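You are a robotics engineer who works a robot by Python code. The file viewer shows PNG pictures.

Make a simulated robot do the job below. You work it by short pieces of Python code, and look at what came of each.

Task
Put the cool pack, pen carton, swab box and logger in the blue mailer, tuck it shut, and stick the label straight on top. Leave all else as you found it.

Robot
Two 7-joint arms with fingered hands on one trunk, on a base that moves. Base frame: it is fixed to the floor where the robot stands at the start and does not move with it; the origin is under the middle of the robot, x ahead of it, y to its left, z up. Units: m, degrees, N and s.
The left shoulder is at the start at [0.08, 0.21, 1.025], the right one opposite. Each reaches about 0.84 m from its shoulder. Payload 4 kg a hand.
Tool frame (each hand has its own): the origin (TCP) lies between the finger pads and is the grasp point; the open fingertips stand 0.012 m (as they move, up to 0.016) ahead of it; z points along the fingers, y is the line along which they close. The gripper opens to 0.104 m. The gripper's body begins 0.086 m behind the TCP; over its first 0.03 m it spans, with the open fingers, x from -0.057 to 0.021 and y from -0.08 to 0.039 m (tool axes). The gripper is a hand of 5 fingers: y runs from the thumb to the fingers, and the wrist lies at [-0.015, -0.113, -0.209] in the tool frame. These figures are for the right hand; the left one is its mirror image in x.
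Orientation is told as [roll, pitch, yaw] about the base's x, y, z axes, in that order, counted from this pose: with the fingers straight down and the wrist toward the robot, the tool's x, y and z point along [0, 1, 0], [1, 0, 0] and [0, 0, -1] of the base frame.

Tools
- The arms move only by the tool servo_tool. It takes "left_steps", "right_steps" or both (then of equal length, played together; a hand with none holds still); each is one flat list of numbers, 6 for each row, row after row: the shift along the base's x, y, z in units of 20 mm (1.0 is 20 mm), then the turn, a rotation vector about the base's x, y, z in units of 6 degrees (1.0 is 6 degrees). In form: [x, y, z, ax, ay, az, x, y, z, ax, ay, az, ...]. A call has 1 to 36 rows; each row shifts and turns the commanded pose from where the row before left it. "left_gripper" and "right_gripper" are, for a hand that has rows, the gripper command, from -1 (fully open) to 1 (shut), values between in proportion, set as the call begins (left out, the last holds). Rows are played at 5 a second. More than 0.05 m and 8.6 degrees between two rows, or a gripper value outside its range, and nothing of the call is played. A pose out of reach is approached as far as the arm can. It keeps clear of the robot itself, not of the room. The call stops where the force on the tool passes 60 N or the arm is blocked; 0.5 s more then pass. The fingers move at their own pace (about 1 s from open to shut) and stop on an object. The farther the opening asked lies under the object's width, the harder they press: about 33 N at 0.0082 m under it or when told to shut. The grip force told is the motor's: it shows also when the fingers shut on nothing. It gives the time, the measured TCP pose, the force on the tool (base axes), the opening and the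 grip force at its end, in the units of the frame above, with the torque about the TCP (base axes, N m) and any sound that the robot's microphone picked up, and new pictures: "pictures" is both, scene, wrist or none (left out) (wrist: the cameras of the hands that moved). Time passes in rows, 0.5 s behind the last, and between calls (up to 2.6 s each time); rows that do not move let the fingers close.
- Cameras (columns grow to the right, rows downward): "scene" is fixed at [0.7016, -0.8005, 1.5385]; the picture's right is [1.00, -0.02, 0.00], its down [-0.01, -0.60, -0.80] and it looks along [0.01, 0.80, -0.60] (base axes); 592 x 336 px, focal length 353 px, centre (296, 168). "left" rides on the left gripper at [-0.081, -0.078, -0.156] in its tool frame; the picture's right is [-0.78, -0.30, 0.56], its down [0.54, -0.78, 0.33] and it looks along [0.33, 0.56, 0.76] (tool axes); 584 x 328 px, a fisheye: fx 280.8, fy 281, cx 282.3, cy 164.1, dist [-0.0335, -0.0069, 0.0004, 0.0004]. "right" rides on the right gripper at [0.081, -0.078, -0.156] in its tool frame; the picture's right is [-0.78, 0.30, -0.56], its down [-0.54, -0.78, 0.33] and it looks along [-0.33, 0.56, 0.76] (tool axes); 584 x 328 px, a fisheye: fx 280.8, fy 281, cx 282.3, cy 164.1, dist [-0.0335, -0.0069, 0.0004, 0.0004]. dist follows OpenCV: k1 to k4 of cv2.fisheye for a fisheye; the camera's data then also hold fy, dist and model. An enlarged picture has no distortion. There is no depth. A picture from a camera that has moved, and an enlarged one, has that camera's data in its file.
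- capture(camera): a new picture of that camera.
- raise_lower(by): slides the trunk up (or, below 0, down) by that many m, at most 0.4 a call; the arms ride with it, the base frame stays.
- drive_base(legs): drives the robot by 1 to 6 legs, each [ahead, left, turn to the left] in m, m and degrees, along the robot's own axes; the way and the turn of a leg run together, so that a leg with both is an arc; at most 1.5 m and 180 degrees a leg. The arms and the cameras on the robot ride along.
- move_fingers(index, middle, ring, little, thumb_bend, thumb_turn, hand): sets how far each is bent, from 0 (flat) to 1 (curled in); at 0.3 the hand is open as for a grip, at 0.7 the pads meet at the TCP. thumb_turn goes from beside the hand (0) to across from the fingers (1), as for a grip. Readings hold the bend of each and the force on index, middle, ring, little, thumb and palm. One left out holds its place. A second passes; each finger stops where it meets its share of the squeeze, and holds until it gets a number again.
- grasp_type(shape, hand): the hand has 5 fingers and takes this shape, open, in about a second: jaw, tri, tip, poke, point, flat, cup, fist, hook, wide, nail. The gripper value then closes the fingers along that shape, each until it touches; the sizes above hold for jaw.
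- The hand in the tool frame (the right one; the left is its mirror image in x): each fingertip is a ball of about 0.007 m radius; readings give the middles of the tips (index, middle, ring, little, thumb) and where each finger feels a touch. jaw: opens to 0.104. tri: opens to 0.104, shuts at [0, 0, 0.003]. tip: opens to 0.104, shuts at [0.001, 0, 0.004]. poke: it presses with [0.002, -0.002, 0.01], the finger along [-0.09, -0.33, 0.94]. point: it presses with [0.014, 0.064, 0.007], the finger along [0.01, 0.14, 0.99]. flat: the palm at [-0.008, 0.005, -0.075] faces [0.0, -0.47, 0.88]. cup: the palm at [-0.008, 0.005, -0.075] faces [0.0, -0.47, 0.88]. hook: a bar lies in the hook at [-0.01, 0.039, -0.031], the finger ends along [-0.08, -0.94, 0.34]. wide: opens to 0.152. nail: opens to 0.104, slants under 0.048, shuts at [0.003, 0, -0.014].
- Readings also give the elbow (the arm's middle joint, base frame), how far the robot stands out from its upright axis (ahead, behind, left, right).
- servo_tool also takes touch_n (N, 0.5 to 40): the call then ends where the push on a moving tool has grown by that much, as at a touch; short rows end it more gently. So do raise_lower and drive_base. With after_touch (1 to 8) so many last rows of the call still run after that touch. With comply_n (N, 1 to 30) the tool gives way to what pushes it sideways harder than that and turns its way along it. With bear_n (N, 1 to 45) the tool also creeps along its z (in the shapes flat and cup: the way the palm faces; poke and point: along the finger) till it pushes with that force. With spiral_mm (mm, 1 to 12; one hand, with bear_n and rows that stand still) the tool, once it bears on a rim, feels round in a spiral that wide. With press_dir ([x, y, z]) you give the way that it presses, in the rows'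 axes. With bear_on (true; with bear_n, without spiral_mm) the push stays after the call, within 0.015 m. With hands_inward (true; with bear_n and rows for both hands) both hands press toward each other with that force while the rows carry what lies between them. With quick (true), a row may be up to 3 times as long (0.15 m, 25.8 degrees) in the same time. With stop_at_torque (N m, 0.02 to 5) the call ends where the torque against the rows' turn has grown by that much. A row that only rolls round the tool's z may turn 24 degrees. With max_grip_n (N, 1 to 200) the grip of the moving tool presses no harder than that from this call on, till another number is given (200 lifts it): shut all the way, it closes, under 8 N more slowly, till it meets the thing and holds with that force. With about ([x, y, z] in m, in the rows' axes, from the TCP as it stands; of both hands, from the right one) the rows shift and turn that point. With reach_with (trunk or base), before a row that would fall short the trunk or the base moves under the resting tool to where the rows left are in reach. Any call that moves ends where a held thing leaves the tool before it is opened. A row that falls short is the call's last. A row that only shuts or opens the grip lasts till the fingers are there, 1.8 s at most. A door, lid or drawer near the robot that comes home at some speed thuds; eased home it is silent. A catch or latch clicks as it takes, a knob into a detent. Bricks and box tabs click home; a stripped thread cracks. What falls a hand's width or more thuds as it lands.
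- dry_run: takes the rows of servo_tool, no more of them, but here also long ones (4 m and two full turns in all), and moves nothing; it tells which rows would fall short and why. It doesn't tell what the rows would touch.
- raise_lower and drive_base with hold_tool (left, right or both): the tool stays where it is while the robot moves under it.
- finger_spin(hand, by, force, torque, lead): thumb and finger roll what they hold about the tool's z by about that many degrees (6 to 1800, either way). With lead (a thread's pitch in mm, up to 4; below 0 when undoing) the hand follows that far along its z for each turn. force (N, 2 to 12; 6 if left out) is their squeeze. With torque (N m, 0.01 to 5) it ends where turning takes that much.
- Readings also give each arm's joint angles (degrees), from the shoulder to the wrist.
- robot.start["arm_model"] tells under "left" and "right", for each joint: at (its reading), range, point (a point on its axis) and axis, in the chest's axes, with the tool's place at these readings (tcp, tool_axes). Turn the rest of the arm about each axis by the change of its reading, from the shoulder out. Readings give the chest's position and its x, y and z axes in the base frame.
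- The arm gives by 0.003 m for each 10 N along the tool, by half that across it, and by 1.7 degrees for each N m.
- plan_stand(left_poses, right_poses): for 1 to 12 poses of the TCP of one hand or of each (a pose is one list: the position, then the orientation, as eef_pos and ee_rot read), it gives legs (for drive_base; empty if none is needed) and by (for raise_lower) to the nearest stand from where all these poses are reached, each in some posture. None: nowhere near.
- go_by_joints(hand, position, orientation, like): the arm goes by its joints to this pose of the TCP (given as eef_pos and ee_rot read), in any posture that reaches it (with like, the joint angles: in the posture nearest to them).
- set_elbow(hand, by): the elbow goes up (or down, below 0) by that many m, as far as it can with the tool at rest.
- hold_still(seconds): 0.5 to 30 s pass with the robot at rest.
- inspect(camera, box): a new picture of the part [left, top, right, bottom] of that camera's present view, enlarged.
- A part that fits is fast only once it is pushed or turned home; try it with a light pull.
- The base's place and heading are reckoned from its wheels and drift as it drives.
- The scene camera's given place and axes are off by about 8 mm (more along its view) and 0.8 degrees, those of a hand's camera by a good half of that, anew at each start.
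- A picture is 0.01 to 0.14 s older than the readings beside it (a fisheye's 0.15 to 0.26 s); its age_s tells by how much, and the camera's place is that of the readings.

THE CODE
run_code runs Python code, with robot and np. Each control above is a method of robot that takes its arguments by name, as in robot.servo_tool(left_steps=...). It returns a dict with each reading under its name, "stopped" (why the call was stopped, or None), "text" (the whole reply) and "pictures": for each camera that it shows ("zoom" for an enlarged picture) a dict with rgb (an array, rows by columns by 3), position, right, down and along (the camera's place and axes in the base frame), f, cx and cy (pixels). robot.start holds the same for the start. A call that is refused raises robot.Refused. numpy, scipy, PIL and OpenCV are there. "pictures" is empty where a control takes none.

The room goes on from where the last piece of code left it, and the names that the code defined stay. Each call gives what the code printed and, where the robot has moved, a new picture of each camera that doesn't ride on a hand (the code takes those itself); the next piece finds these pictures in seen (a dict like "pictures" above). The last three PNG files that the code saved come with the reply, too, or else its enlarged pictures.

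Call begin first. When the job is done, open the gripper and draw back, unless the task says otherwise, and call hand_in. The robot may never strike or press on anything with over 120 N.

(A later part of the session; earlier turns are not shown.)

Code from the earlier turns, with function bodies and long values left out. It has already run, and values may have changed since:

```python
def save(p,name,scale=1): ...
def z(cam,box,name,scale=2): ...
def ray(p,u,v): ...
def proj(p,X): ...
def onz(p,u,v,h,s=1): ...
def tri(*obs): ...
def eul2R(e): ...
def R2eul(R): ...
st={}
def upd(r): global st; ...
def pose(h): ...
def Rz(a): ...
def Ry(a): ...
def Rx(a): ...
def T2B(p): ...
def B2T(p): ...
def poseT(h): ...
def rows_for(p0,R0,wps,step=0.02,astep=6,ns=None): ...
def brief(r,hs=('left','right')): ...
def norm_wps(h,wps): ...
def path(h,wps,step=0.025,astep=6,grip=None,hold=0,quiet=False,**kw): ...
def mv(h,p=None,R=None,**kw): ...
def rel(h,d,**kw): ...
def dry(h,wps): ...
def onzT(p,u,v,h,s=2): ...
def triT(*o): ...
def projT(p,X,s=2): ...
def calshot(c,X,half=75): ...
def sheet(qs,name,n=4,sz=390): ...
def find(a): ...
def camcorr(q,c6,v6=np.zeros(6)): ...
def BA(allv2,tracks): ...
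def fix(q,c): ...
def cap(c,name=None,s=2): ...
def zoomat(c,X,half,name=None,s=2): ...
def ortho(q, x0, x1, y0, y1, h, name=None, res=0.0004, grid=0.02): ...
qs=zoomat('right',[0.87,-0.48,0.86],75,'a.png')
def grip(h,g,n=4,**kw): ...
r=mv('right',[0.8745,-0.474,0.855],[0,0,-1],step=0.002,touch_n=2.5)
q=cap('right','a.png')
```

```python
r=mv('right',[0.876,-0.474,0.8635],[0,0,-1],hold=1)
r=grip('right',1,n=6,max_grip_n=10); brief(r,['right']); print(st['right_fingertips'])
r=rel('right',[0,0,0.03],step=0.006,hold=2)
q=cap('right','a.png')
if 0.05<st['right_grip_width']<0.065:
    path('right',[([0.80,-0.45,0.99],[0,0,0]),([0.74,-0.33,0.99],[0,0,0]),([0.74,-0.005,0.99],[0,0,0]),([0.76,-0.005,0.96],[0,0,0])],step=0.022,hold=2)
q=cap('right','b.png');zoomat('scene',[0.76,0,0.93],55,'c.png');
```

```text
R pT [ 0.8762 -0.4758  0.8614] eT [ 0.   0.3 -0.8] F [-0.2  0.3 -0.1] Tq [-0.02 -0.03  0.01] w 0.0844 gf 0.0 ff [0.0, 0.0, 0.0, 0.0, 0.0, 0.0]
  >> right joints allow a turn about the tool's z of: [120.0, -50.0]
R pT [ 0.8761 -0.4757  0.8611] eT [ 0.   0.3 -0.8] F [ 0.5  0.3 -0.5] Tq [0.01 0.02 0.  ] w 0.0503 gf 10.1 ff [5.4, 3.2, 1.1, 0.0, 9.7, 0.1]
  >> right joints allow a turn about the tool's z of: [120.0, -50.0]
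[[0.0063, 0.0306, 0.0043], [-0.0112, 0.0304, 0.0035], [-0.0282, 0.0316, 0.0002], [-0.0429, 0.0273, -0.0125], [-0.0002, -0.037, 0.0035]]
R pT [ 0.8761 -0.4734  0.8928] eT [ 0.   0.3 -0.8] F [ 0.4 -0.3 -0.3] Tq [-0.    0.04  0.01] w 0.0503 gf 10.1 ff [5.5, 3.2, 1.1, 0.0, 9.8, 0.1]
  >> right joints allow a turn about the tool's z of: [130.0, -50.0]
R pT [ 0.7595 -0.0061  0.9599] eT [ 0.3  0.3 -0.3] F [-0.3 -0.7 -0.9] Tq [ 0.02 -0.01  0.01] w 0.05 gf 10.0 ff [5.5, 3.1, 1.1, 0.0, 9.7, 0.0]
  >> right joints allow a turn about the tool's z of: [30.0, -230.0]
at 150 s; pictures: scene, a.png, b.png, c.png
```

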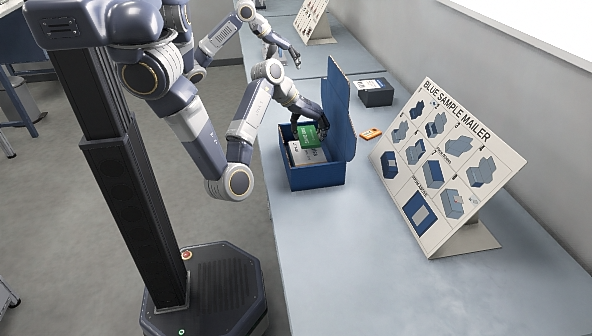

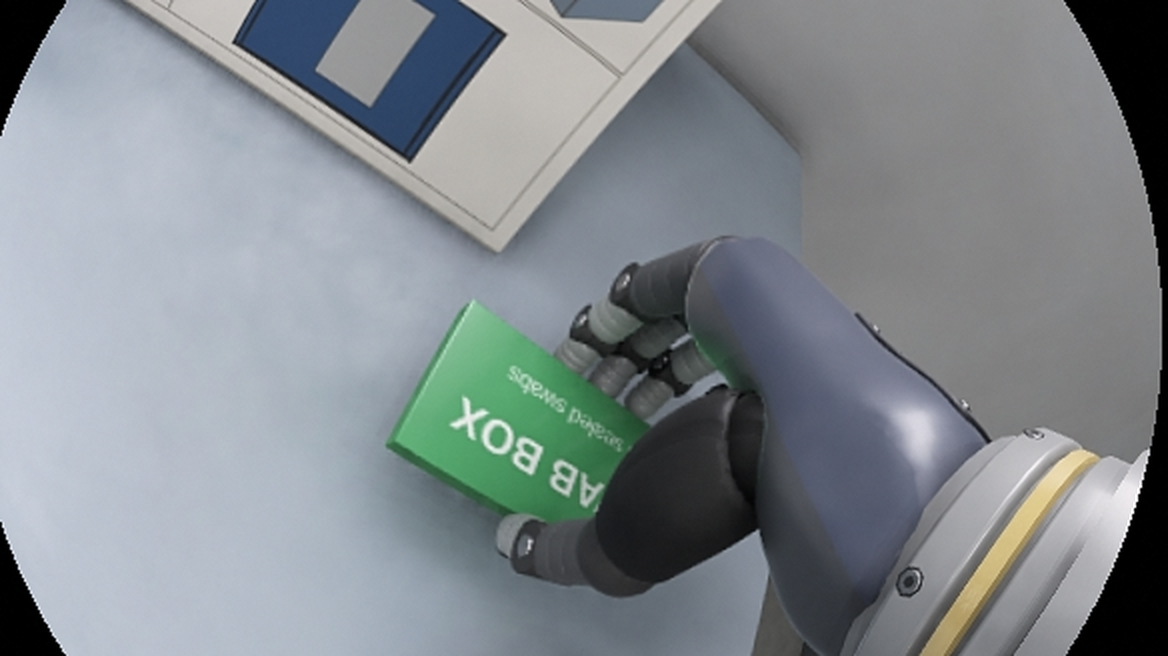

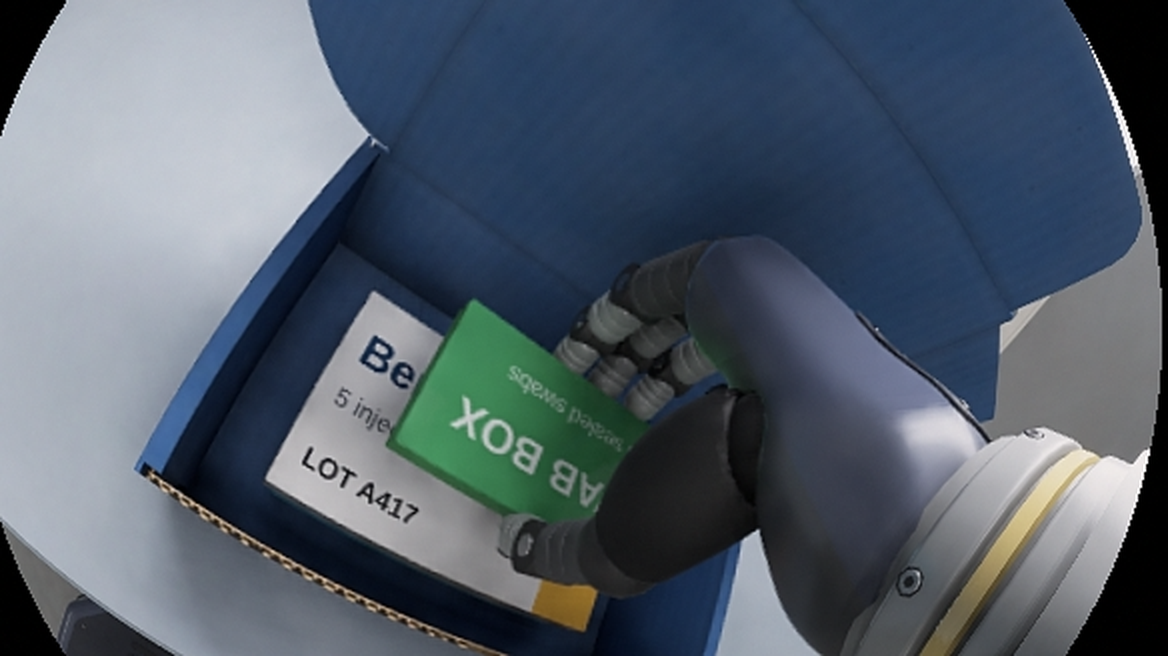

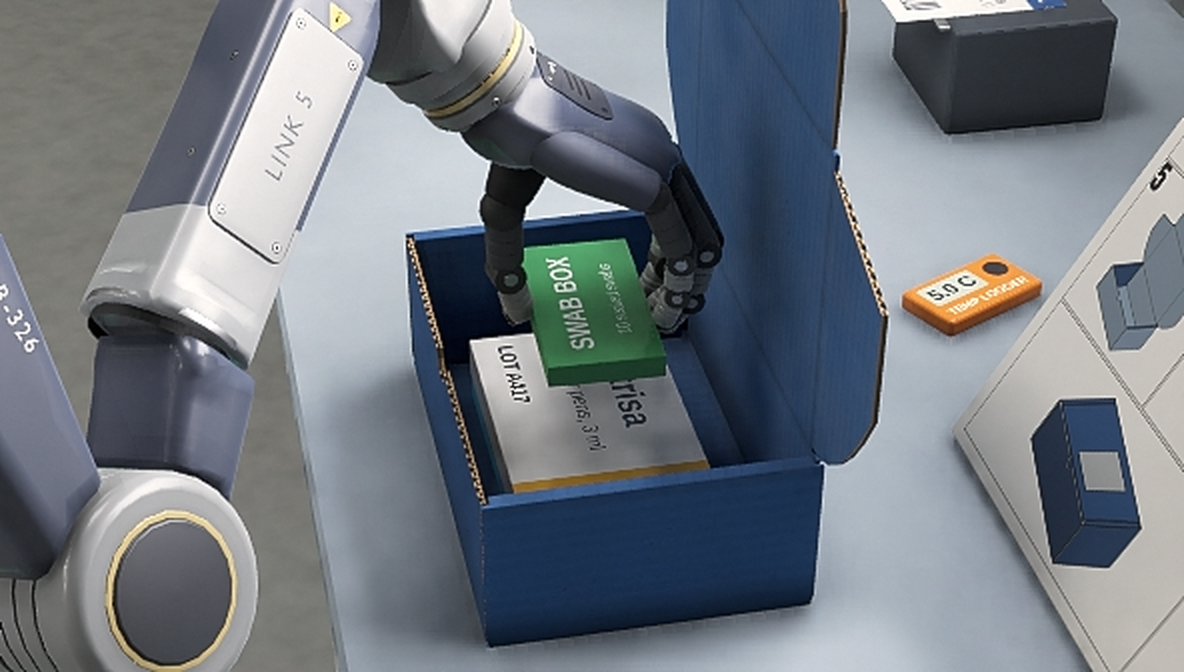

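```python
print(st['right_elbow'])
r=mv('right',[0.765,-0.005,0.915],[0,0,0],step=0.008,touch_n=3)
if not r['stopped']: r=mv('right',[0.765,-0.005,0.892],[0,0,0],step=0.002,touch_n=2.5)
print(st['right_elbow'])
if poseT('right')[0][2]<0.908:
    r=grip('right',-0.35,n=5); brief(r,['right'])
    q=cap('right','a.png')
    path('right',[([0.765,-0.005,0.96],[0,0,0])],step=0.012)
    path('right',[([0.735,-0.01,1.0],[0,0,0]),([0.70,-0.36,1.04],[0,0,0]),([0.58,-0.52,1.02],[0,0,-10])],step=0.03)
zoomat('scene',[0.8,0,0.93],55,'c.png');
```

```text
[0.5465, -0.1504, 0.9979]
R pT [ 0.7653 -0.0047  0.9139] eT [ 0.2 -0.2  0.2] F [0.5 0.8 0.3] Tq [ 0.01 -0.01  0.  ] w 0.0503 gf 10.0 ff [5.7, 3.3, 1.2, 0.0, 10.1, 0.1]
  >> right joints allow a turn about the tool's z of: [50.0, -230.0]
R pT [ 0.7667 -0.0046  0.9004] eT [-0.3  0.   0.2] F [ 0.7 -0.4  0.6] Tq [-0.   -0.02  0.03] w 0.0509 gf 9.9 ff [5.9, 3.1, 1.3, 0.0, 10.2, 0.0]
STOPPED: stopped in row 9 (right hand): the force on the tool changed by as much as was asked; the commanded pose now lies on the row's line, as far along as the tool got
  >> right joints allow a turn about the tool's z of: [50.0, -230.0] | stopped in row 9 (right hand): the force on the tool changed by as much as was asked; the commanded pose now lies on the row's line, as far along as the tool got
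[0.5059, -0.1529, 0.9836]
R pT [ 0.765  -0.004   0.9003] eT [-0.3  0.   0.2] F [ 0.7  0.7 -0.2] Tq [0.03 0.04 0.01] w 0.0715 gf 0.0 ff [0.1, 0.0, 0.1, 0.0, 0.1, 0.1]
  >> right joints allow a turn about the tool's z of: [50.0, -230.0]
R pT [ 0.7655 -0.0053  0.9594] eT [ 0.1 -0.1 -0.2] F [-0.3 -0.6 -1.1] Tq [-0.01 -0.02 -0.01] w 0.0715 gf 0.0 ff [0.2, 0.1, 0.0, 0.0, 0.1, 0.1]
  >> right joints allow a turn about the tool's z of: [30.0, -230.0]
R pT [ 0.5826 -0.5212  1.0184] eT [  0.    0.3 -10.2] F [-0.1  0.1  0.9] Tq [-0.   -0.01 -0.02] w 0.0715 gf 0.1 ff [0.0, 0.1, 0.1, 0.0, 0.1, 0.0]
  >> right joints allow a turn about the tool's z of: [260.0, -160.0]
at 163 s; pictures: scene, a.png, c.png
```

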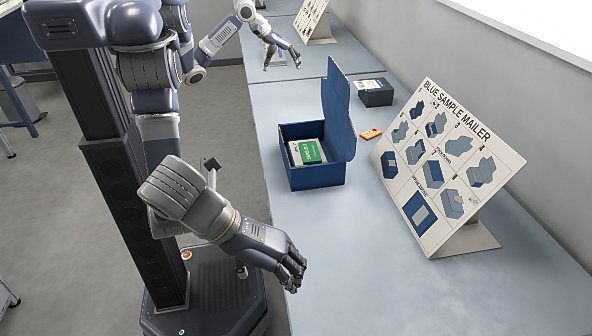

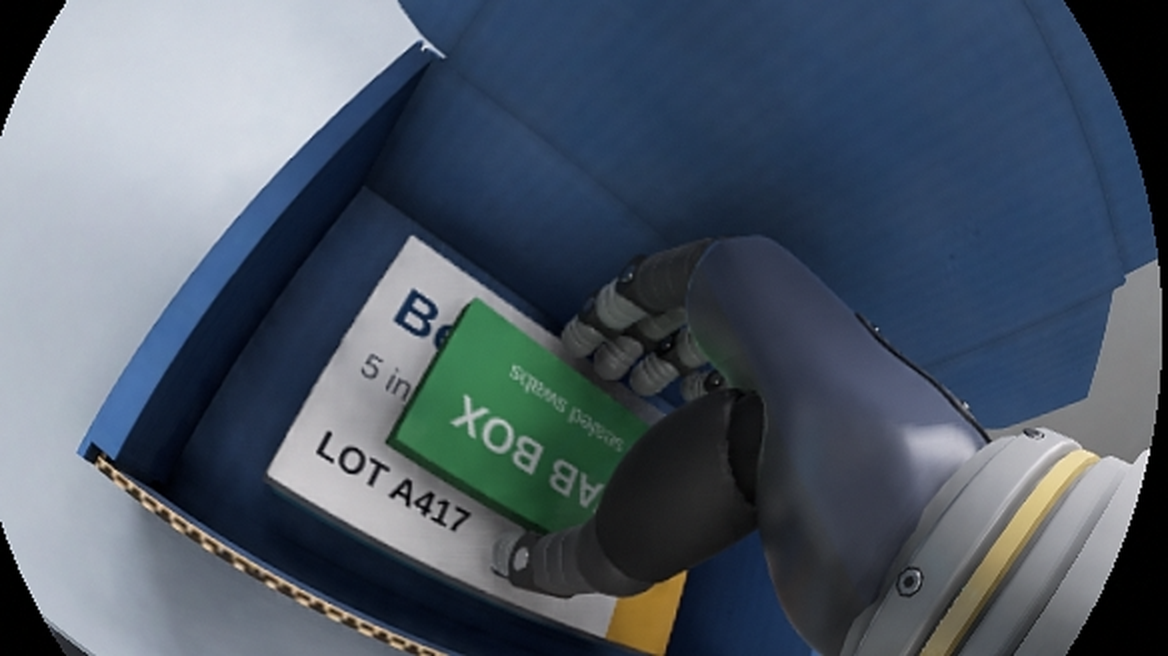

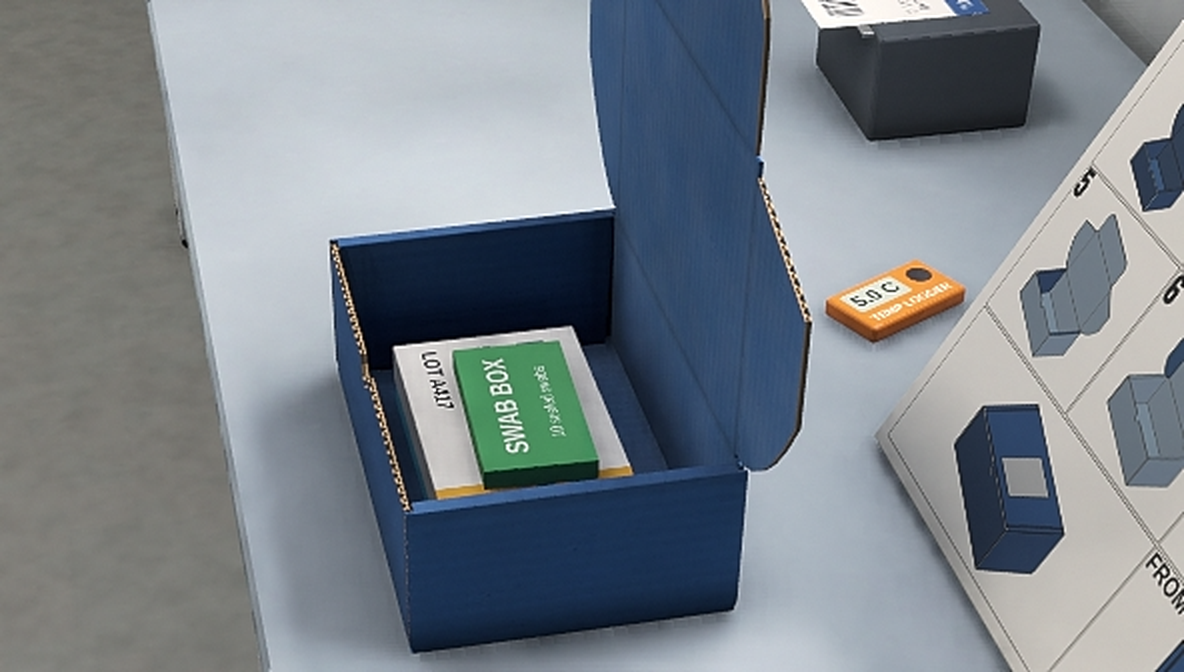

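```python
r=upd(robot.grasp_type(shape='jaw',hand='left'))
dry('left',[([0.85,0.36,1.02],[0,0,-30]),([0.98,0.25,0.98],[0,0,-64]),([1.012,0.112,0.93],[0,0,-64]),([1.012,0.112,0.862],[0,0,-64])])
print(st['chest position'])
```

```text
left hand would fall short: row 4 (row 4: joint 4 at its end (1 is at the shoulder); short by 0.034 m and 0.0 degrees; the last pose is in reach with the trunk moved by -0.05 m; with reach_with the robot looks for a place from which the rows are in reach)
left fingertips at the last pose, as now bent (base frame): [[1.011, 0.215, 0.86], [1.026, 0.224, 0.858], [1.039, 0.232, 0.862], [1.05, 0.245, 0.88], [0.949, 0.315, 0.861]]
[0.3139, 0.0719, 1.2699]
at 164 s; pictures: scene
```

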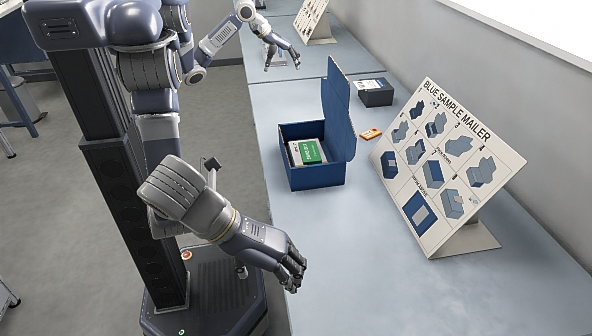

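```python
r=upd(robot.raise_lower(by=-0.06,hold_tool='both')); brief(r)
r=upd(robot.drive_base(legs=[[0.04,0.09,0]])); brief(r); print(B2T(st['chest position']),st['left_elbow'],st['right_elbow'])
dry('left',[([0.85,0.36,1.02],[0,0,-30]),([0.98,0.25,0.98],[0,0,-64]),([1.012,0.112,0.93],[0,0,-64]),([1.012,0.112,0.862],[0,0,-64])])
path('left',[([0.87,0.38,1.02],[0,0,-30]),([0.99,0.24,0.99],[0,0,-64])],grip=-0.3,hold=2)
print(B2T(st['left_elbow']))
q=cap('left','a.png');ql=zoomat('left',[1.01,0.11,0.86],60,'b.png');
```

```text
L pT [0.7375 0.38   1.0199] eT [ 0.   0.1 -0.4] F [-0.9  1.2 -0.5] Tq [ 0.   -0.04  0.04] w 0.1014 gf 0.1 ff [0.0, 0.0, 0.0, 0.0, 0.0, 0.0]
R pT [ 0.5827 -0.522   1.0189] eT [  0.    0.3 -10.2] F [-0.1  0.   0. ] Tq [0.01 0.01 0.01] w 0.0715 gf 0.1 ff [0.1, 0.0, 0.0, 0.0, 0.0, 0.1]
L pT [0.7758 0.4709 1.0188] eT [ 0.   0.1 -0.4] F [-0.1  0.4 -0.3] Tq [0.02 0.02 0.02] w 0.1014 gf 0.1 ff [0.1, 0.0, 0.1, 0.0, 0.0, 0.0]
R pT [ 0.6207 -0.4292  1.0187] eT [  0.    0.3 -10.2] F [ 0.1 -0.2  0. ] Tq [ 0.01 -0.   -0.02] w 0.0715 gf 0.0 ff [0.0, 0.0, 0.1, 0.0, 0.0, 0.1]
[0.3588 0.1134 1.2145] [0.3734, 0.6084, 1.0098] [0.4643, -0.2098, 0.9761]
every row is in reach
left fingertips at the last pose, as now bent (base frame): [[1.012, 0.215, 0.861], [1.026, 0.224, 0.859], [1.039, 0.233, 0.863], [1.051, 0.244, 0.882], [0.949, 0.316, 0.862]]
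L pT [0.9901 0.2399 0.9907] eT [  0.2   0.  -63.9] F [-0.6 -0.5 -0.3] Tq [0.02 0.01 0.  ] w 0.0709 gf 0.1 ff [0.1, 0.0, 0.0, 0.1, 0.0, 0.0]
  >> left joints allow a turn about the tool's z of: [40.0, -160.0]
[0.6832 0.4494 1.1039]
at 171 s; pictures: scene, a.png, b.png
```

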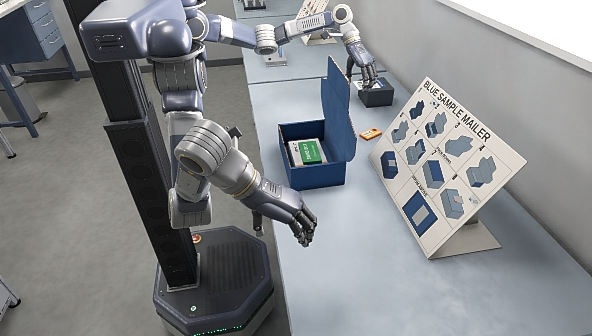

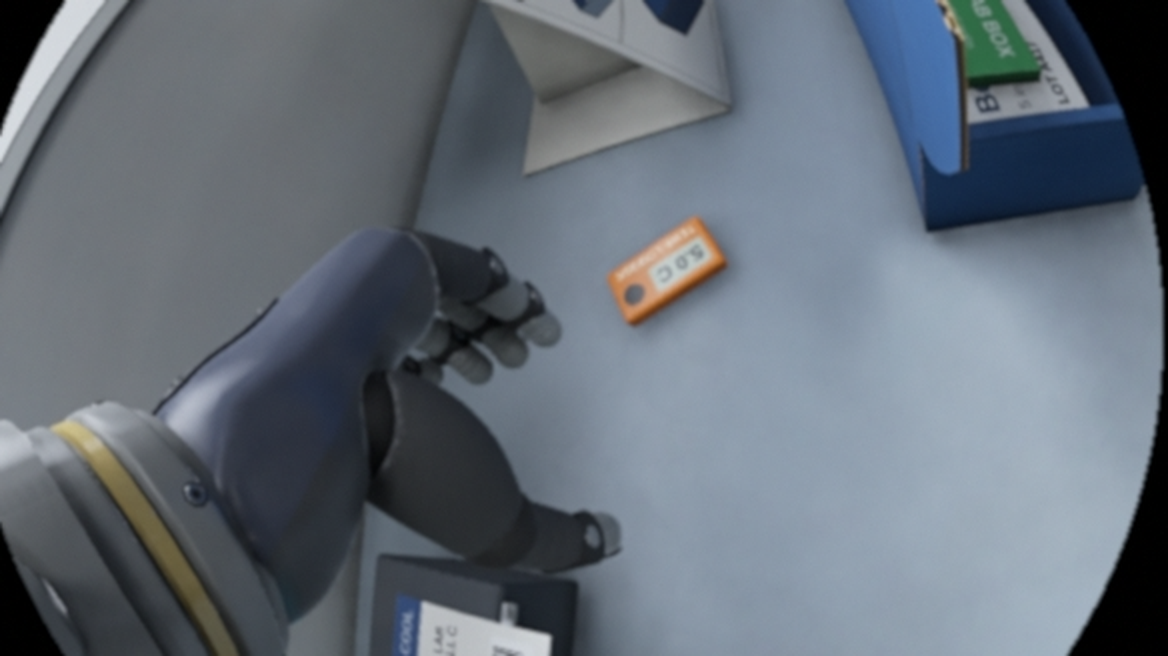

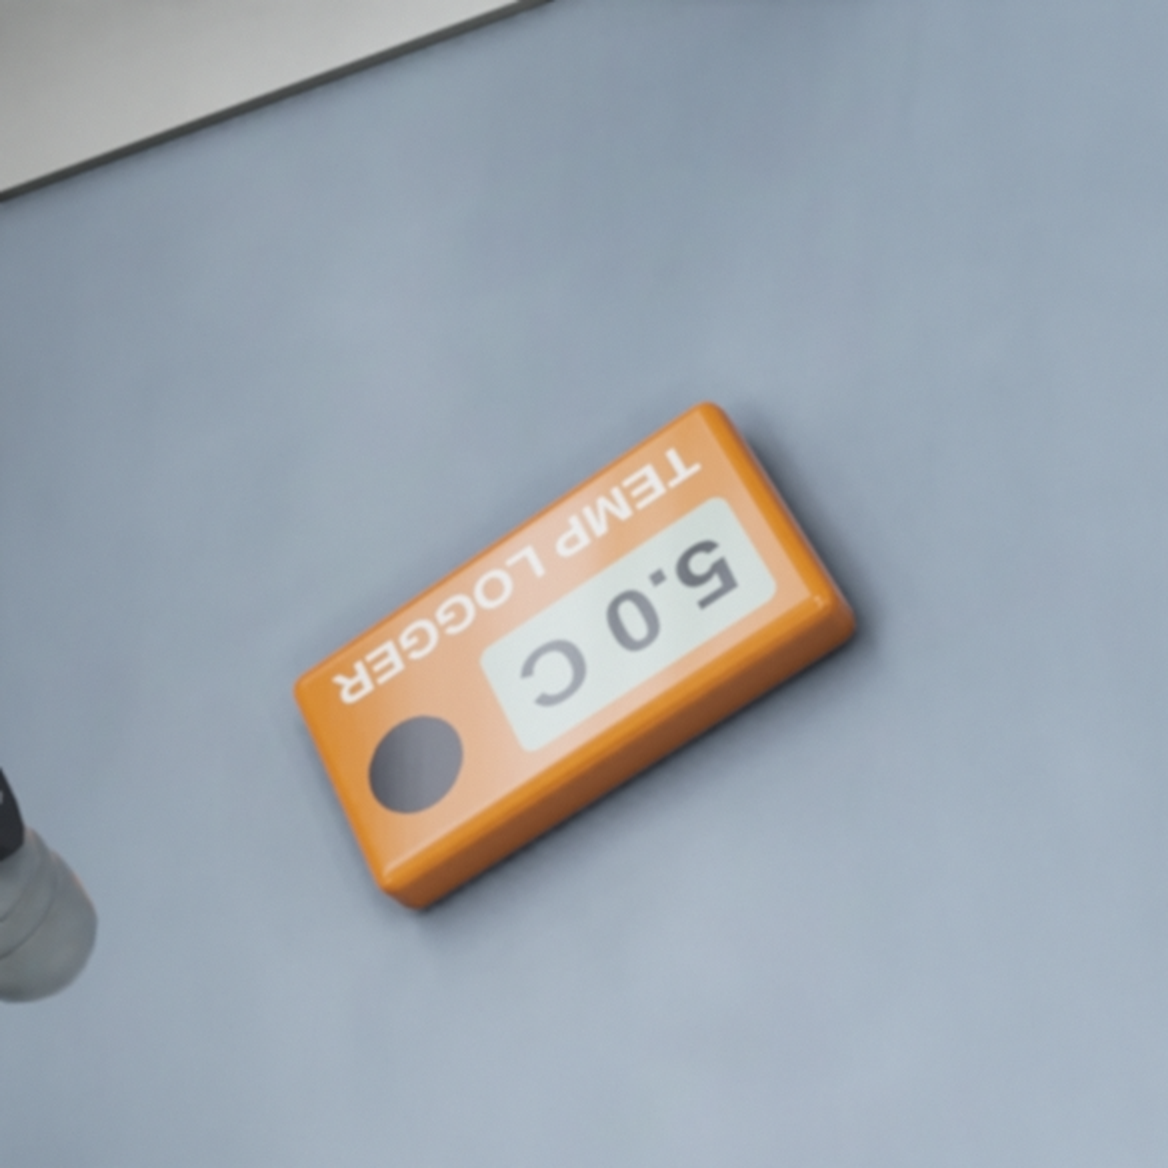

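```python
for h in (0.857,0.861):
    P=np.array([onzT(ql,u,v,h) for u,v in [(712,398),(832,605),(385,885),(292,685)]]);print(P,P.mean(0),np.degrees(np.arctan2(*(P[3]+P[2]-P[0]-P[1])[1::-1])))
print('board corner',onzT(q,732,105,0.85),onzT(q,526,175,0.85),'box BL bot',onzT(q,928,232,0.85))
mv('left',[1.012,0.122,0.90],[0,0,-64],hold=2,step=0.015)
print(B2T(st['left_elbow']))
q=cap('left','a.png');zoomat('scene',[0.95,0.12,0.97],50,'b.png');
```

```text
[[0.9864 0.079  0.857 ]
 [0.9702 0.1156 0.857 ]
 [1.0355 0.1455 0.857 ]
 [1.0529 0.1102 0.857 ]] [1.0113 0.1126 0.857 ] 24.870437304543636
[[0.9849 0.0818 0.861 ]
 [0.9689 0.1178 0.861 ]
 [1.0333 0.1473 0.861 ]
 [1.0504 0.1125 0.861 ]] [1.0094 0.1149 0.861 ] 24.870437304543564
board corner [ 0.9563 -0.0161  0.85  ] [ 1.1444 -0.0114  0.85  ] box BL bot [0.8424 0.1168 0.85  ]
L pT [1.0118 0.1217 0.9014] eT [  0.2   0.  -63.9] F [ 0.3 -1.1  0.7] Tq [ 0.02 -0.01  0.03] w 0.0709 gf 0.0 ff [0.0, 0.0, 0.1, 0.0, 0.0, 0.0]
  >> left joints allow a turn about the tool's z of: [20.0, -120.0]
[0.7029 0.3687 1.0921]
at 174 s; pictures: scene, a.png, b.png
```

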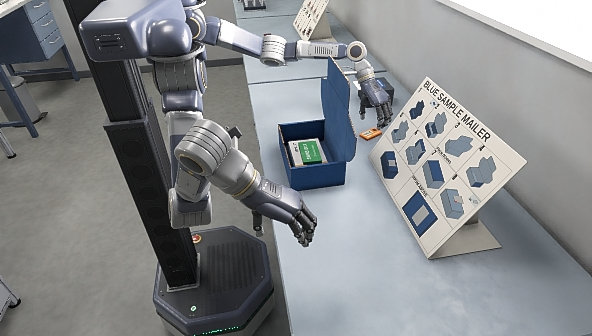

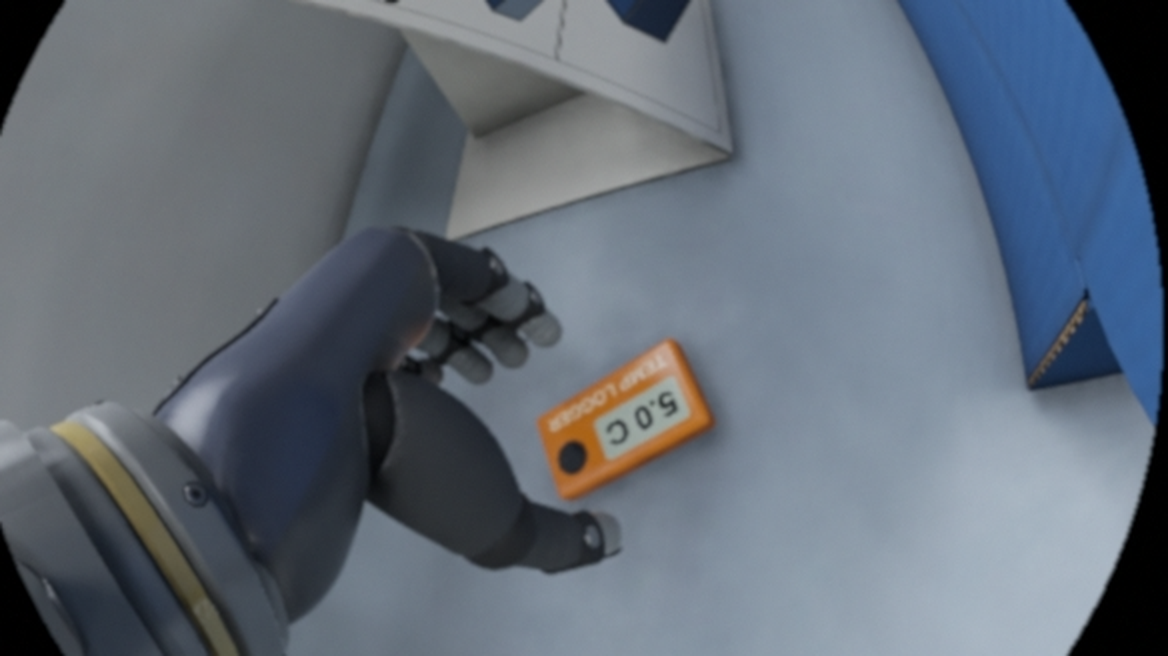

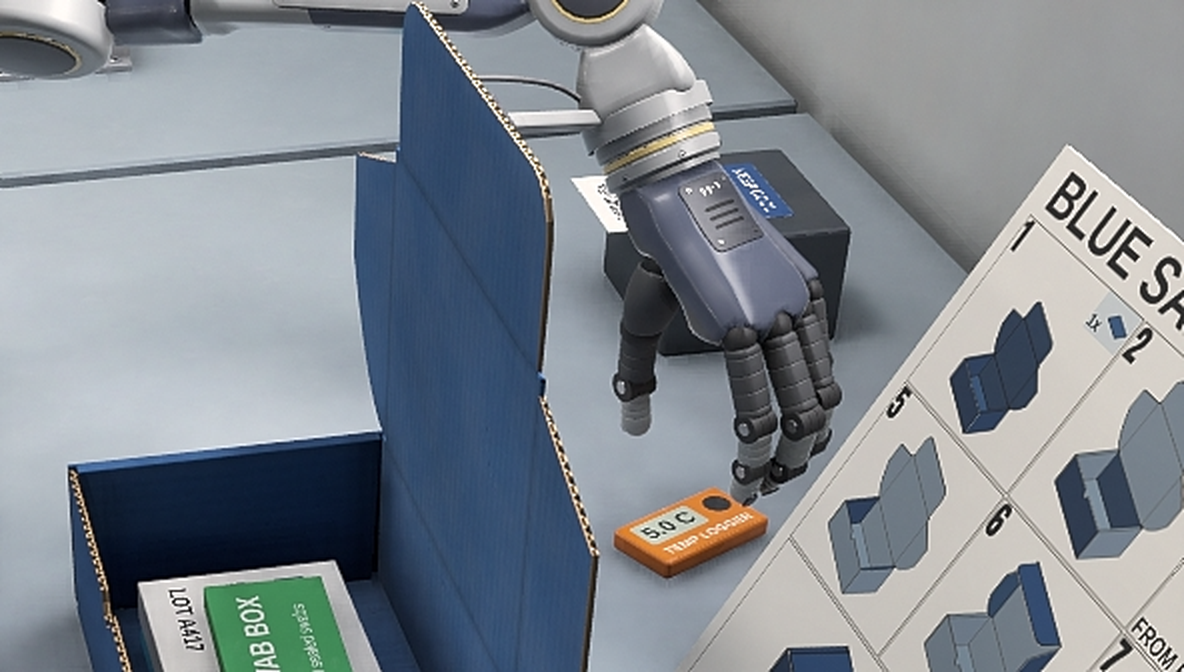

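```python
P=np.array([onzT(q,u,v,0.858) for u,v in [(675,338),(713,422),(562,497),(538,418)]]);print(P.mean(0))
mv('left',[1.0065,0.1125,0.875],[0,0,-65],step=0.01,hold=1)
r=mv('left',[1.0065,0.1125,0.855],[0,0,-65],step=0.002,touch_n=2.5)
z0=poseT('left')[0][2]
if z0<0.866:
    r=grip('left',1,n=6,max_grip_n=9); brief(r,['left']); print(st['left_fingertips'])
    r=rel('left',[0,0,0.03],step=0.006,hold=2)
q=cap('left','a.png');zoomat('scene',[0.98,0.12,0.92],35,'b.png');
```

```text
[1.0088 0.1116 0.858 ]
L pT [1.0063 0.1114 0.8727] eT [ -0.2  -0.1 -65.2] F [0.6 0.  0.6] Tq [-0.01 -0.01 -0.02] w 0.0709 gf 0.1 ff [0.0, 0.0, 0.1, 0.0, 0.0, 0.0]
  >> left joints allow a turn about the tool's z of: [20.0, -120.0]
L pT [1.0067 0.1127 0.8628] eT [ -0.2   0.  -65.1] F [-0.3 -0.4  1. ] Tq [-0.03 -0.03 -0.01] w 0.0471 gf 13.6 ff [1.5, 0.1, 0.0, 0.1, 0.5, 0.0]
STOPPED: stopped in row 8 (left hand): the force on the tool changed by as much as was asked; the commanded pose now lies on the row's line, as far along as the tool got
  >> left joints allow a turn about the tool's z of: [10.0, -120.0] | stopped in row 8 (left hand): the force on the tool changed by as much as was asked; the commanded pose now lies on the row's line, as far along as the tool got
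L pT [1.0064 0.1133 0.8634] eT [ -0.2  -0.1 -65.1] F [-0.5 -1.1  0.3] Tq [-0.01 -0.02  0.03] w 0.0398 gf 9.2 ff [3.9, 2.8, 1.1, 0.0, 7.1, 0.0]
  >> left joints allow a turn about the tool's z of: [10.0, -120.0]
[[-0.0063, 0.0279, 0.0039], [0.0114, 0.0281, 0.0038], [0.0273, 0.0282, -0.0001], [0.0432, 0.024, -0.012], [-0.0013, -0.025, 0.0018]]
L pT [1.0076 0.1135 0.8925] eT [ -0.2  -0.1 -65.1] F [-0.4 -0.  -0.5] Tq [-0.02  0.   -0.02] w 0.0399 gf 8.9 ff [3.9, 2.1, 1.1, 0.0, 7.1, 0.0]
  >> left joints allow a turn about the tool's z of: [20.0, -120.0]
at 180 s; pictures: scene, a.png, b.png
```

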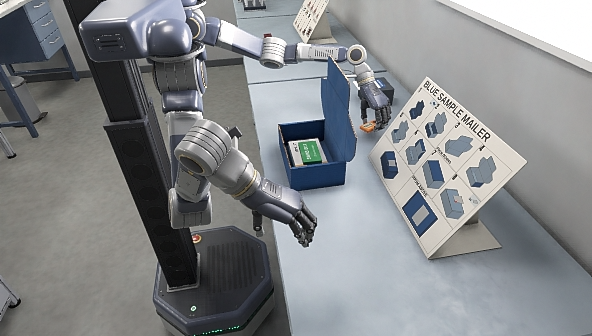

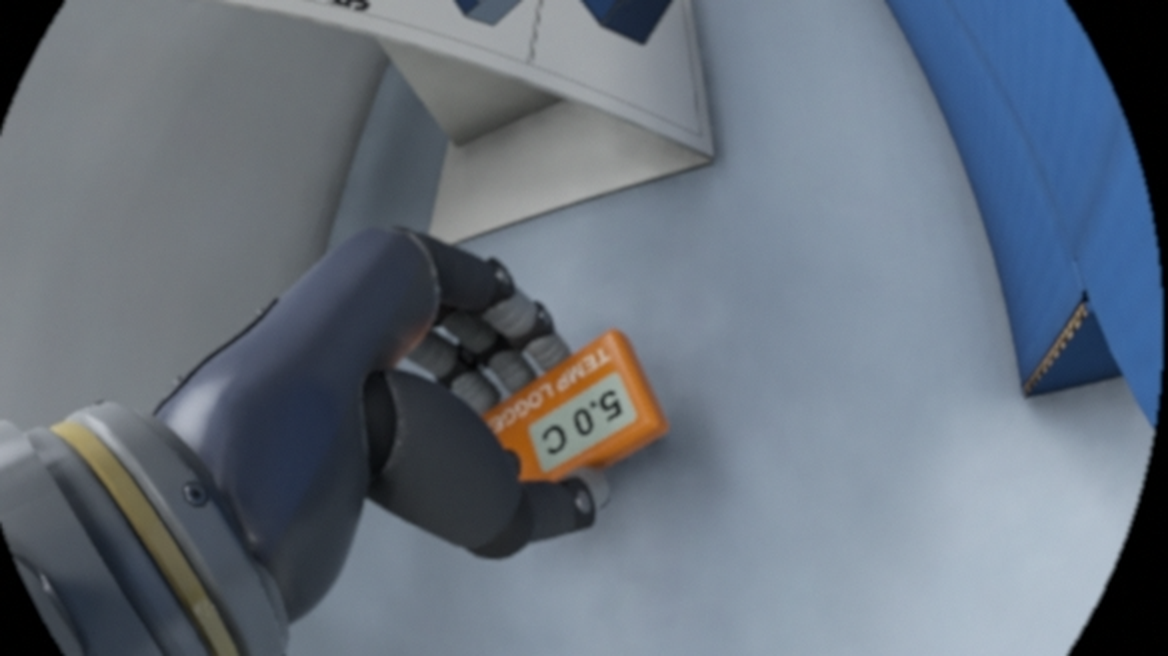

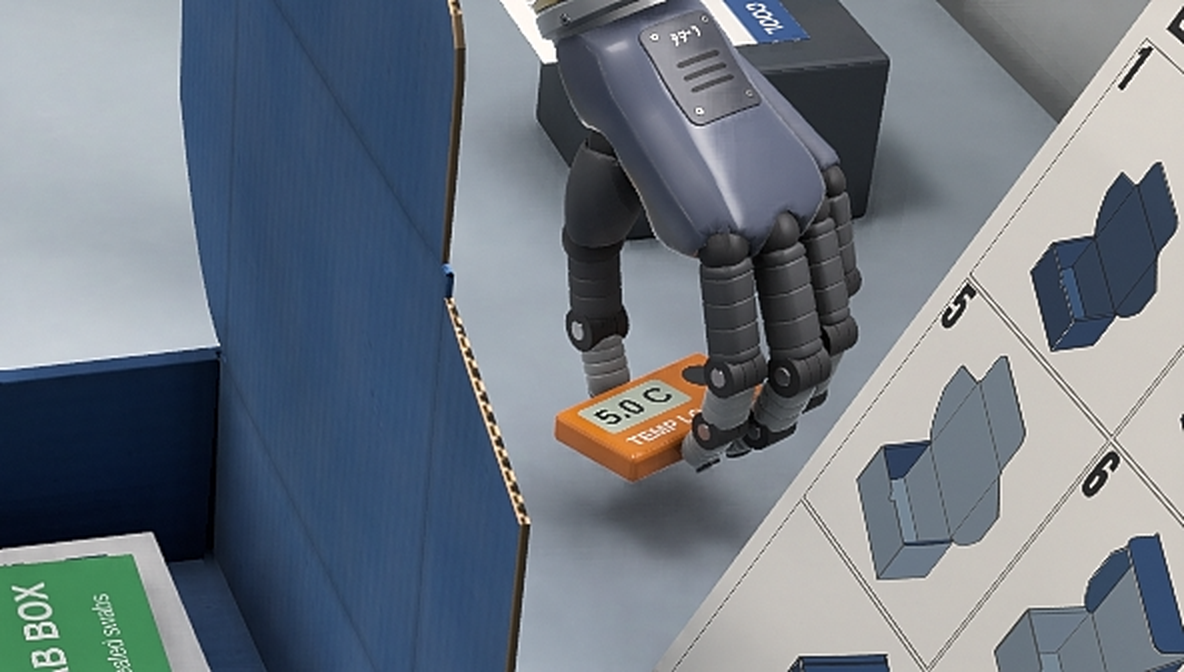

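```python
path('left',[([1.0,0.15,0.96],[0,0,-65]),([0.99,0.24,0.99],[0,0,-64]),([0.87,0.38,1.0],[0,0,-30]),([0.735,0.32,0.99],[0,0,0]),([0.735,-0.013,0.99],[0,0,0]),([0.761,-0.014,0.95],[0,0,0])],step=0.025,hold=2)
print(B2T(st['left_elbow']))
q=cap('left','a.png');zoomat('scene',[0.76,0,0.93],45,'b.png');
```

```text
L pT [ 0.7607 -0.0148  0.9493] eT [0.2 0.  0. ] F [-0.  -0.1 -0.7] Tq [-0.02 -0.01 -0.01] w 0.0383 gf 9.1 ff [3.2, 3.1, 1.0, 0.1, 7.2, 0.0]
  >> left joints allow a turn about the tool's z of: [230.0, -100.0]
[0.721  0.2874 1.1337]
at 189 s; pictures: scene, a.png, b.png
```

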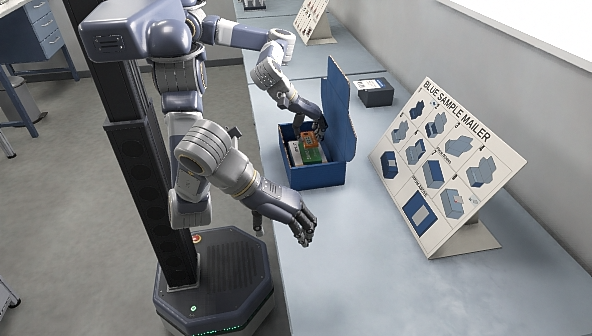

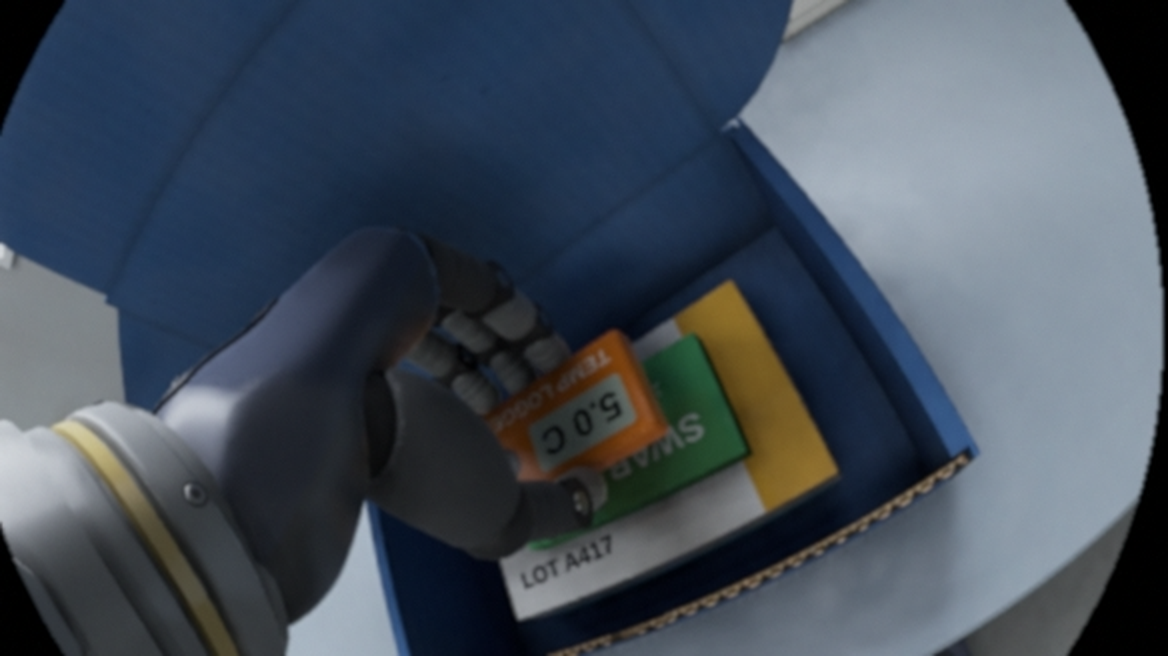

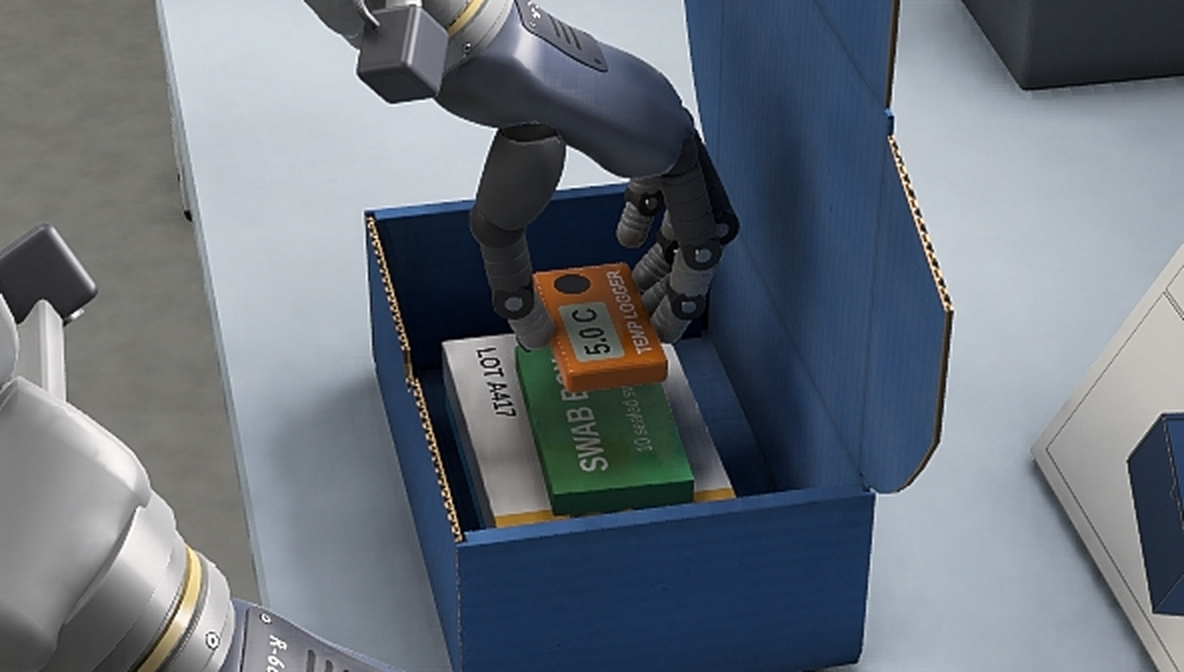

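```python
r=mv('left',[0.762,-0.013,0.926],[0,0,0],step=0.008,touch_n=3)
if not r['stopped']: r=mv('left',[0.762,-0.013,0.905],[0,0,0],step=0.002,touch_n=2)
if poseT('left')[0][2]<0.921:
    r=grip('left',-0.1,n=5); brief(r,['left'])
    path('left',[([0.762,-0.013,0.97],[0,0,0])],step=0.012)
    path('left',[([0.735,0.0,1.0],[0,0,0]),([0.72,0.25,1.05],[0,0,-20])],step=0.03,hold=2)
q=cap('left','a.png');zoomat('scene',[0.76,0,0.93],45,'b.png');
```

```text
L pT [ 0.7618 -0.0121  0.9259] eT [0.2 0.  0.1] F [0.2 0.2 0.2] Tq [0.01 0.01 0.01] w 0.0383 gf 9.4 ff [3.1, 3.0, 0.9, 0.0, 7.2, 0.0]
  >> left joints allow a turn about the tool's z of: [230.0, -100.0]
L pT [ 0.7614 -0.012   0.9124] eT [-0.2  0.1 -0.1] F [ 0.3  0.7 -1.5] Tq [-0.04 -0.01  0.  ] w 0.0388 gf 8.8 ff [3.5, 2.9, 0.5, 0.0, 7.2, 0.0]
STOPPED: stopped in row 9 (left hand): the force on the tool changed by as much as was asked; the commanded pose now lies on the row's line, as far along as the tool got
  >> left joints allow a turn about the tool's z of: [220.0, -100.0] | stopped in row 9 (left hand): the force on the tool changed by as much as was asked; the commanded pose now lies on the row's line, as far along as the tool got
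L pT [ 0.7615 -0.012   0.9125] eT [-0.2  0.1 -0.1] F [-0.  -0.1  0.9] Tq [ 0.01 -0.02 -0.02] w 0.0564 gf 0.1 ff [0.0, 0.1, 0.0, 0.0, 0.0, 0.0]
  >> left joints allow a turn about the tool's z of: [220.0, -100.0]
L pT [ 0.761  -0.0147  0.97  ] eT [-0.2  0.1 -0.1] F [ 0.1 -0.7  0.3] Tq [ 0.02 -0.    0.04] w 0.0564 gf 0.2 ff [0.0, 0.0, 0.1, 0.1, 0.0, 0.0]
  >> left joints allow a turn about the tool's z of: [220.0, -110.0]
L pT [0.7228 0.2514 1.051 ] eT [  0.   -0.1 -19.9] F [0.5 0.2 0. ] Tq [ 0.    0.01 -0.01] w 0.0564 gf 0.1 ff [0.0, 0.1, 0.0, 0.0, 0.1, 0.1]
  >> left joints allow a turn about the tool's z of: [220.0, -100.0]
at 199 s; pictures: scene, a.png, b.png
```

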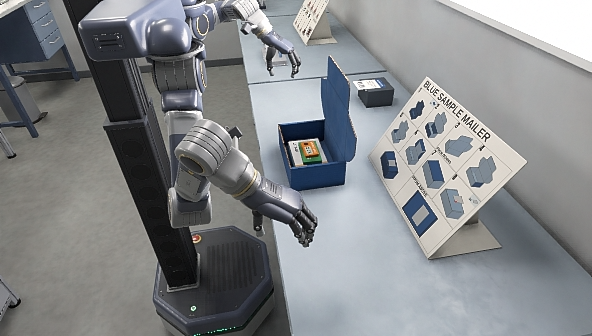

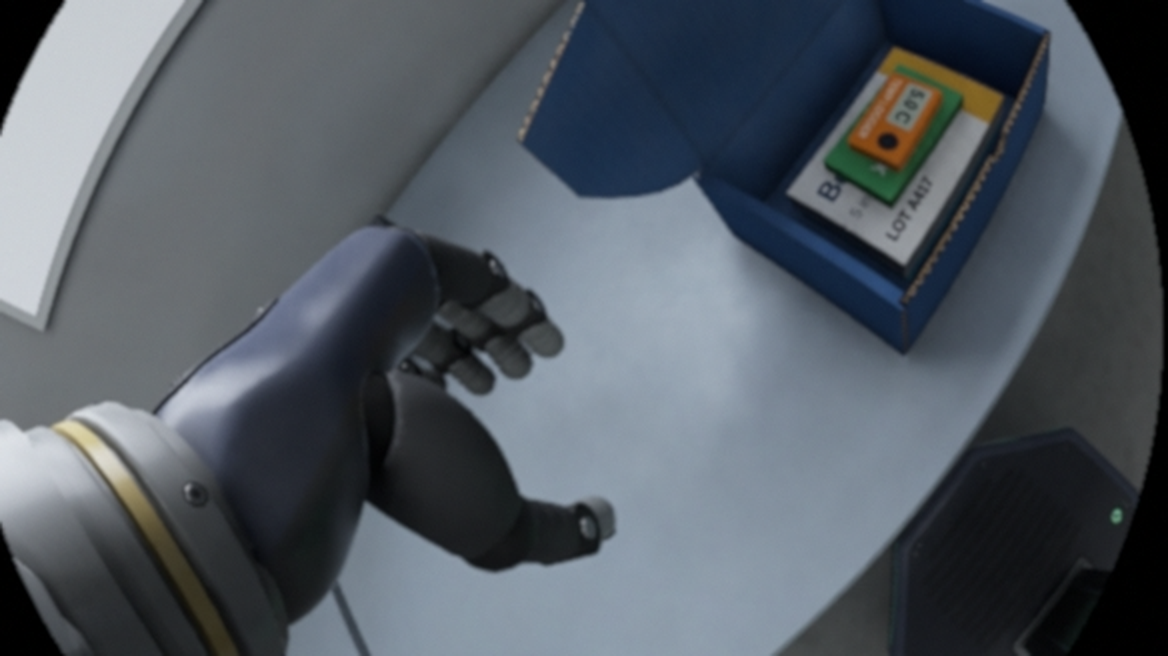

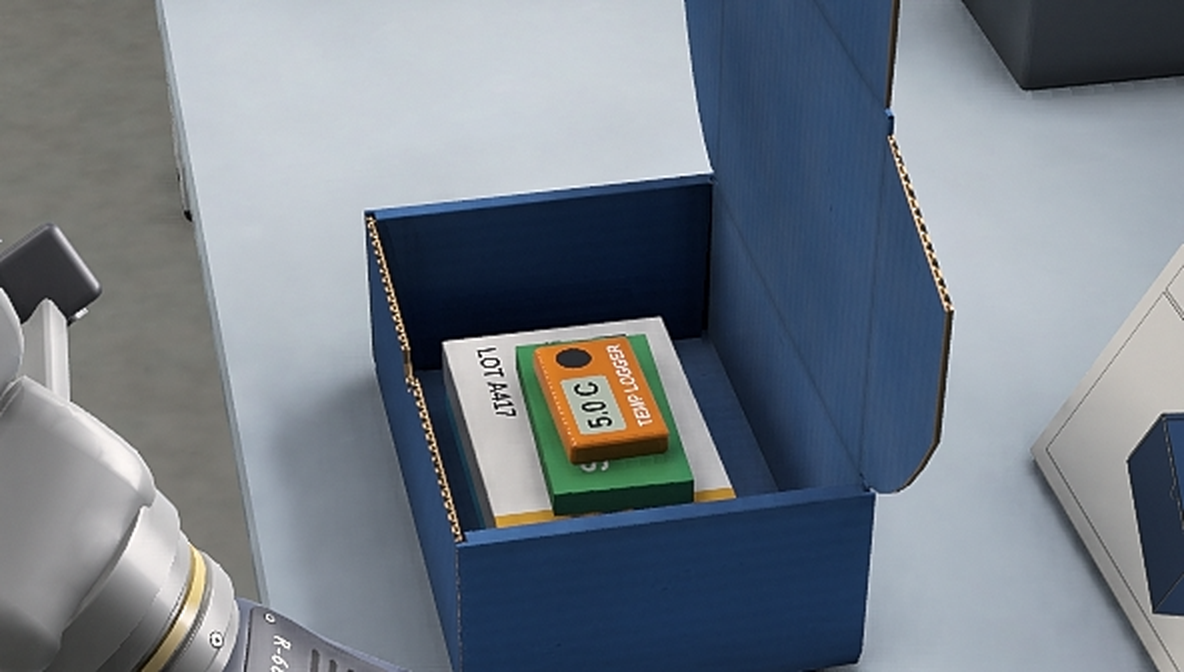

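```python
mv('left',[0.76,0.38,1.08],[0,0,0],step=0.03,quiet=True)
r=upd(robot.drive_base(legs=[[-0.14,-0.12,-0.9]])); brief(r); print(B2T(st['chest position']),st['robot x, y, heading'])
r=upd(robot.grasp_type(shape='point',hand='left')); print(st['left_fingertips'],st['left_bend'])
r=upd(robot.grasp_type(shape='point',hand='right')); print(st['right_fingertips'],st['right_bend'])
def tipT(h,i=0):
    p,R=poseT(h); return p+R@np.array(st[h+'_fingertips'][i])
TIP={h:np.array(st[h+'_fingertips'][0]) for h in('left','right')}
def tp(h,X,e):
    R=np.array(e) if np.shape(e)==(3,3) else eul2R(e)
    return (np.array(X,float)-R@TIP[h],R)
dry('left',[tp('left',[0.78,0.28,1.05],[-70,0,0]),tp('left',[0.86,0.17,1.02],[-70,0,0]),tp('left',[0.78,0.05,1.02],[-70,0,0])])
dry('right',[tp('right',[0.78,-0.30,1.05],[70,0,0]),tp('right',[0.86,-0.19,1.02],[70,0,0]),tp('right',[0.78,-0.07,1.02],[70,0,0])])
```

```text
L pT [0.622  0.2522 1.08  ] eT [ 0.3  0.1 -1.2] F [0.  0.7 0.3] Tq [ 0.06 -0.01  0.01] w 0.0564 gf 0.1 ff [0.0, 0.0, 0.0, 0.0, 0.0, 0.0]
R pT [ 0.4708 -0.5557  1.0197] eT [  0.1   0.3 -11.1] F [ 0.8 -0.5 -0.2] Tq [0.02 0.02 0.01] w 0.0715 gf 0.1 ff [0.1, 0.1, 0.0, 0.1, 0.1, 0.1]
[ 0.2178 -0.0086  1.2106] [0.2119, 0.0248, 9.0]
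[[-0.0142, 0.0648, -0.0013], [0.0094, -0.0075, -0.0554], [0.0256, -0.0108, -0.058], [0.038, -0.0112, -0.0611], [-0.0175, 0.0336, -0.0276]] [0.28, 0.99, 0.97, 0.96, 1.0, 0.62]
[[0.0142, 0.0653, -0.001], [-0.0101, -0.0074, -0.0518], [-0.0251, -0.011, -0.0586], [-0.0383, -0.0109, -0.0616], [0.0196, 0.0325, -0.0285]] [0.27, 0.97, 0.97, 0.96, 1.0, 0.58]
every row is in reach
left fingertips at the last pose, as now bent (base frame): [[0.762, 0.169, 1.02], [0.684, 0.22, 1.016], [0.68, 0.229, 1.004], [0.679, 0.237, 0.994], [0.728, 0.188, 1.032]]
every row is in reach
right fingertips at the last pose, as now bent (base frame): [[0.782, 0.051, 1.018], [0.718, -0.016, 1.013], [0.717, -0.027, 1.001], [0.718, -0.035, 0.99], [0.754, 0.022, 1.031]]
at 205 s; pictures: scene
```

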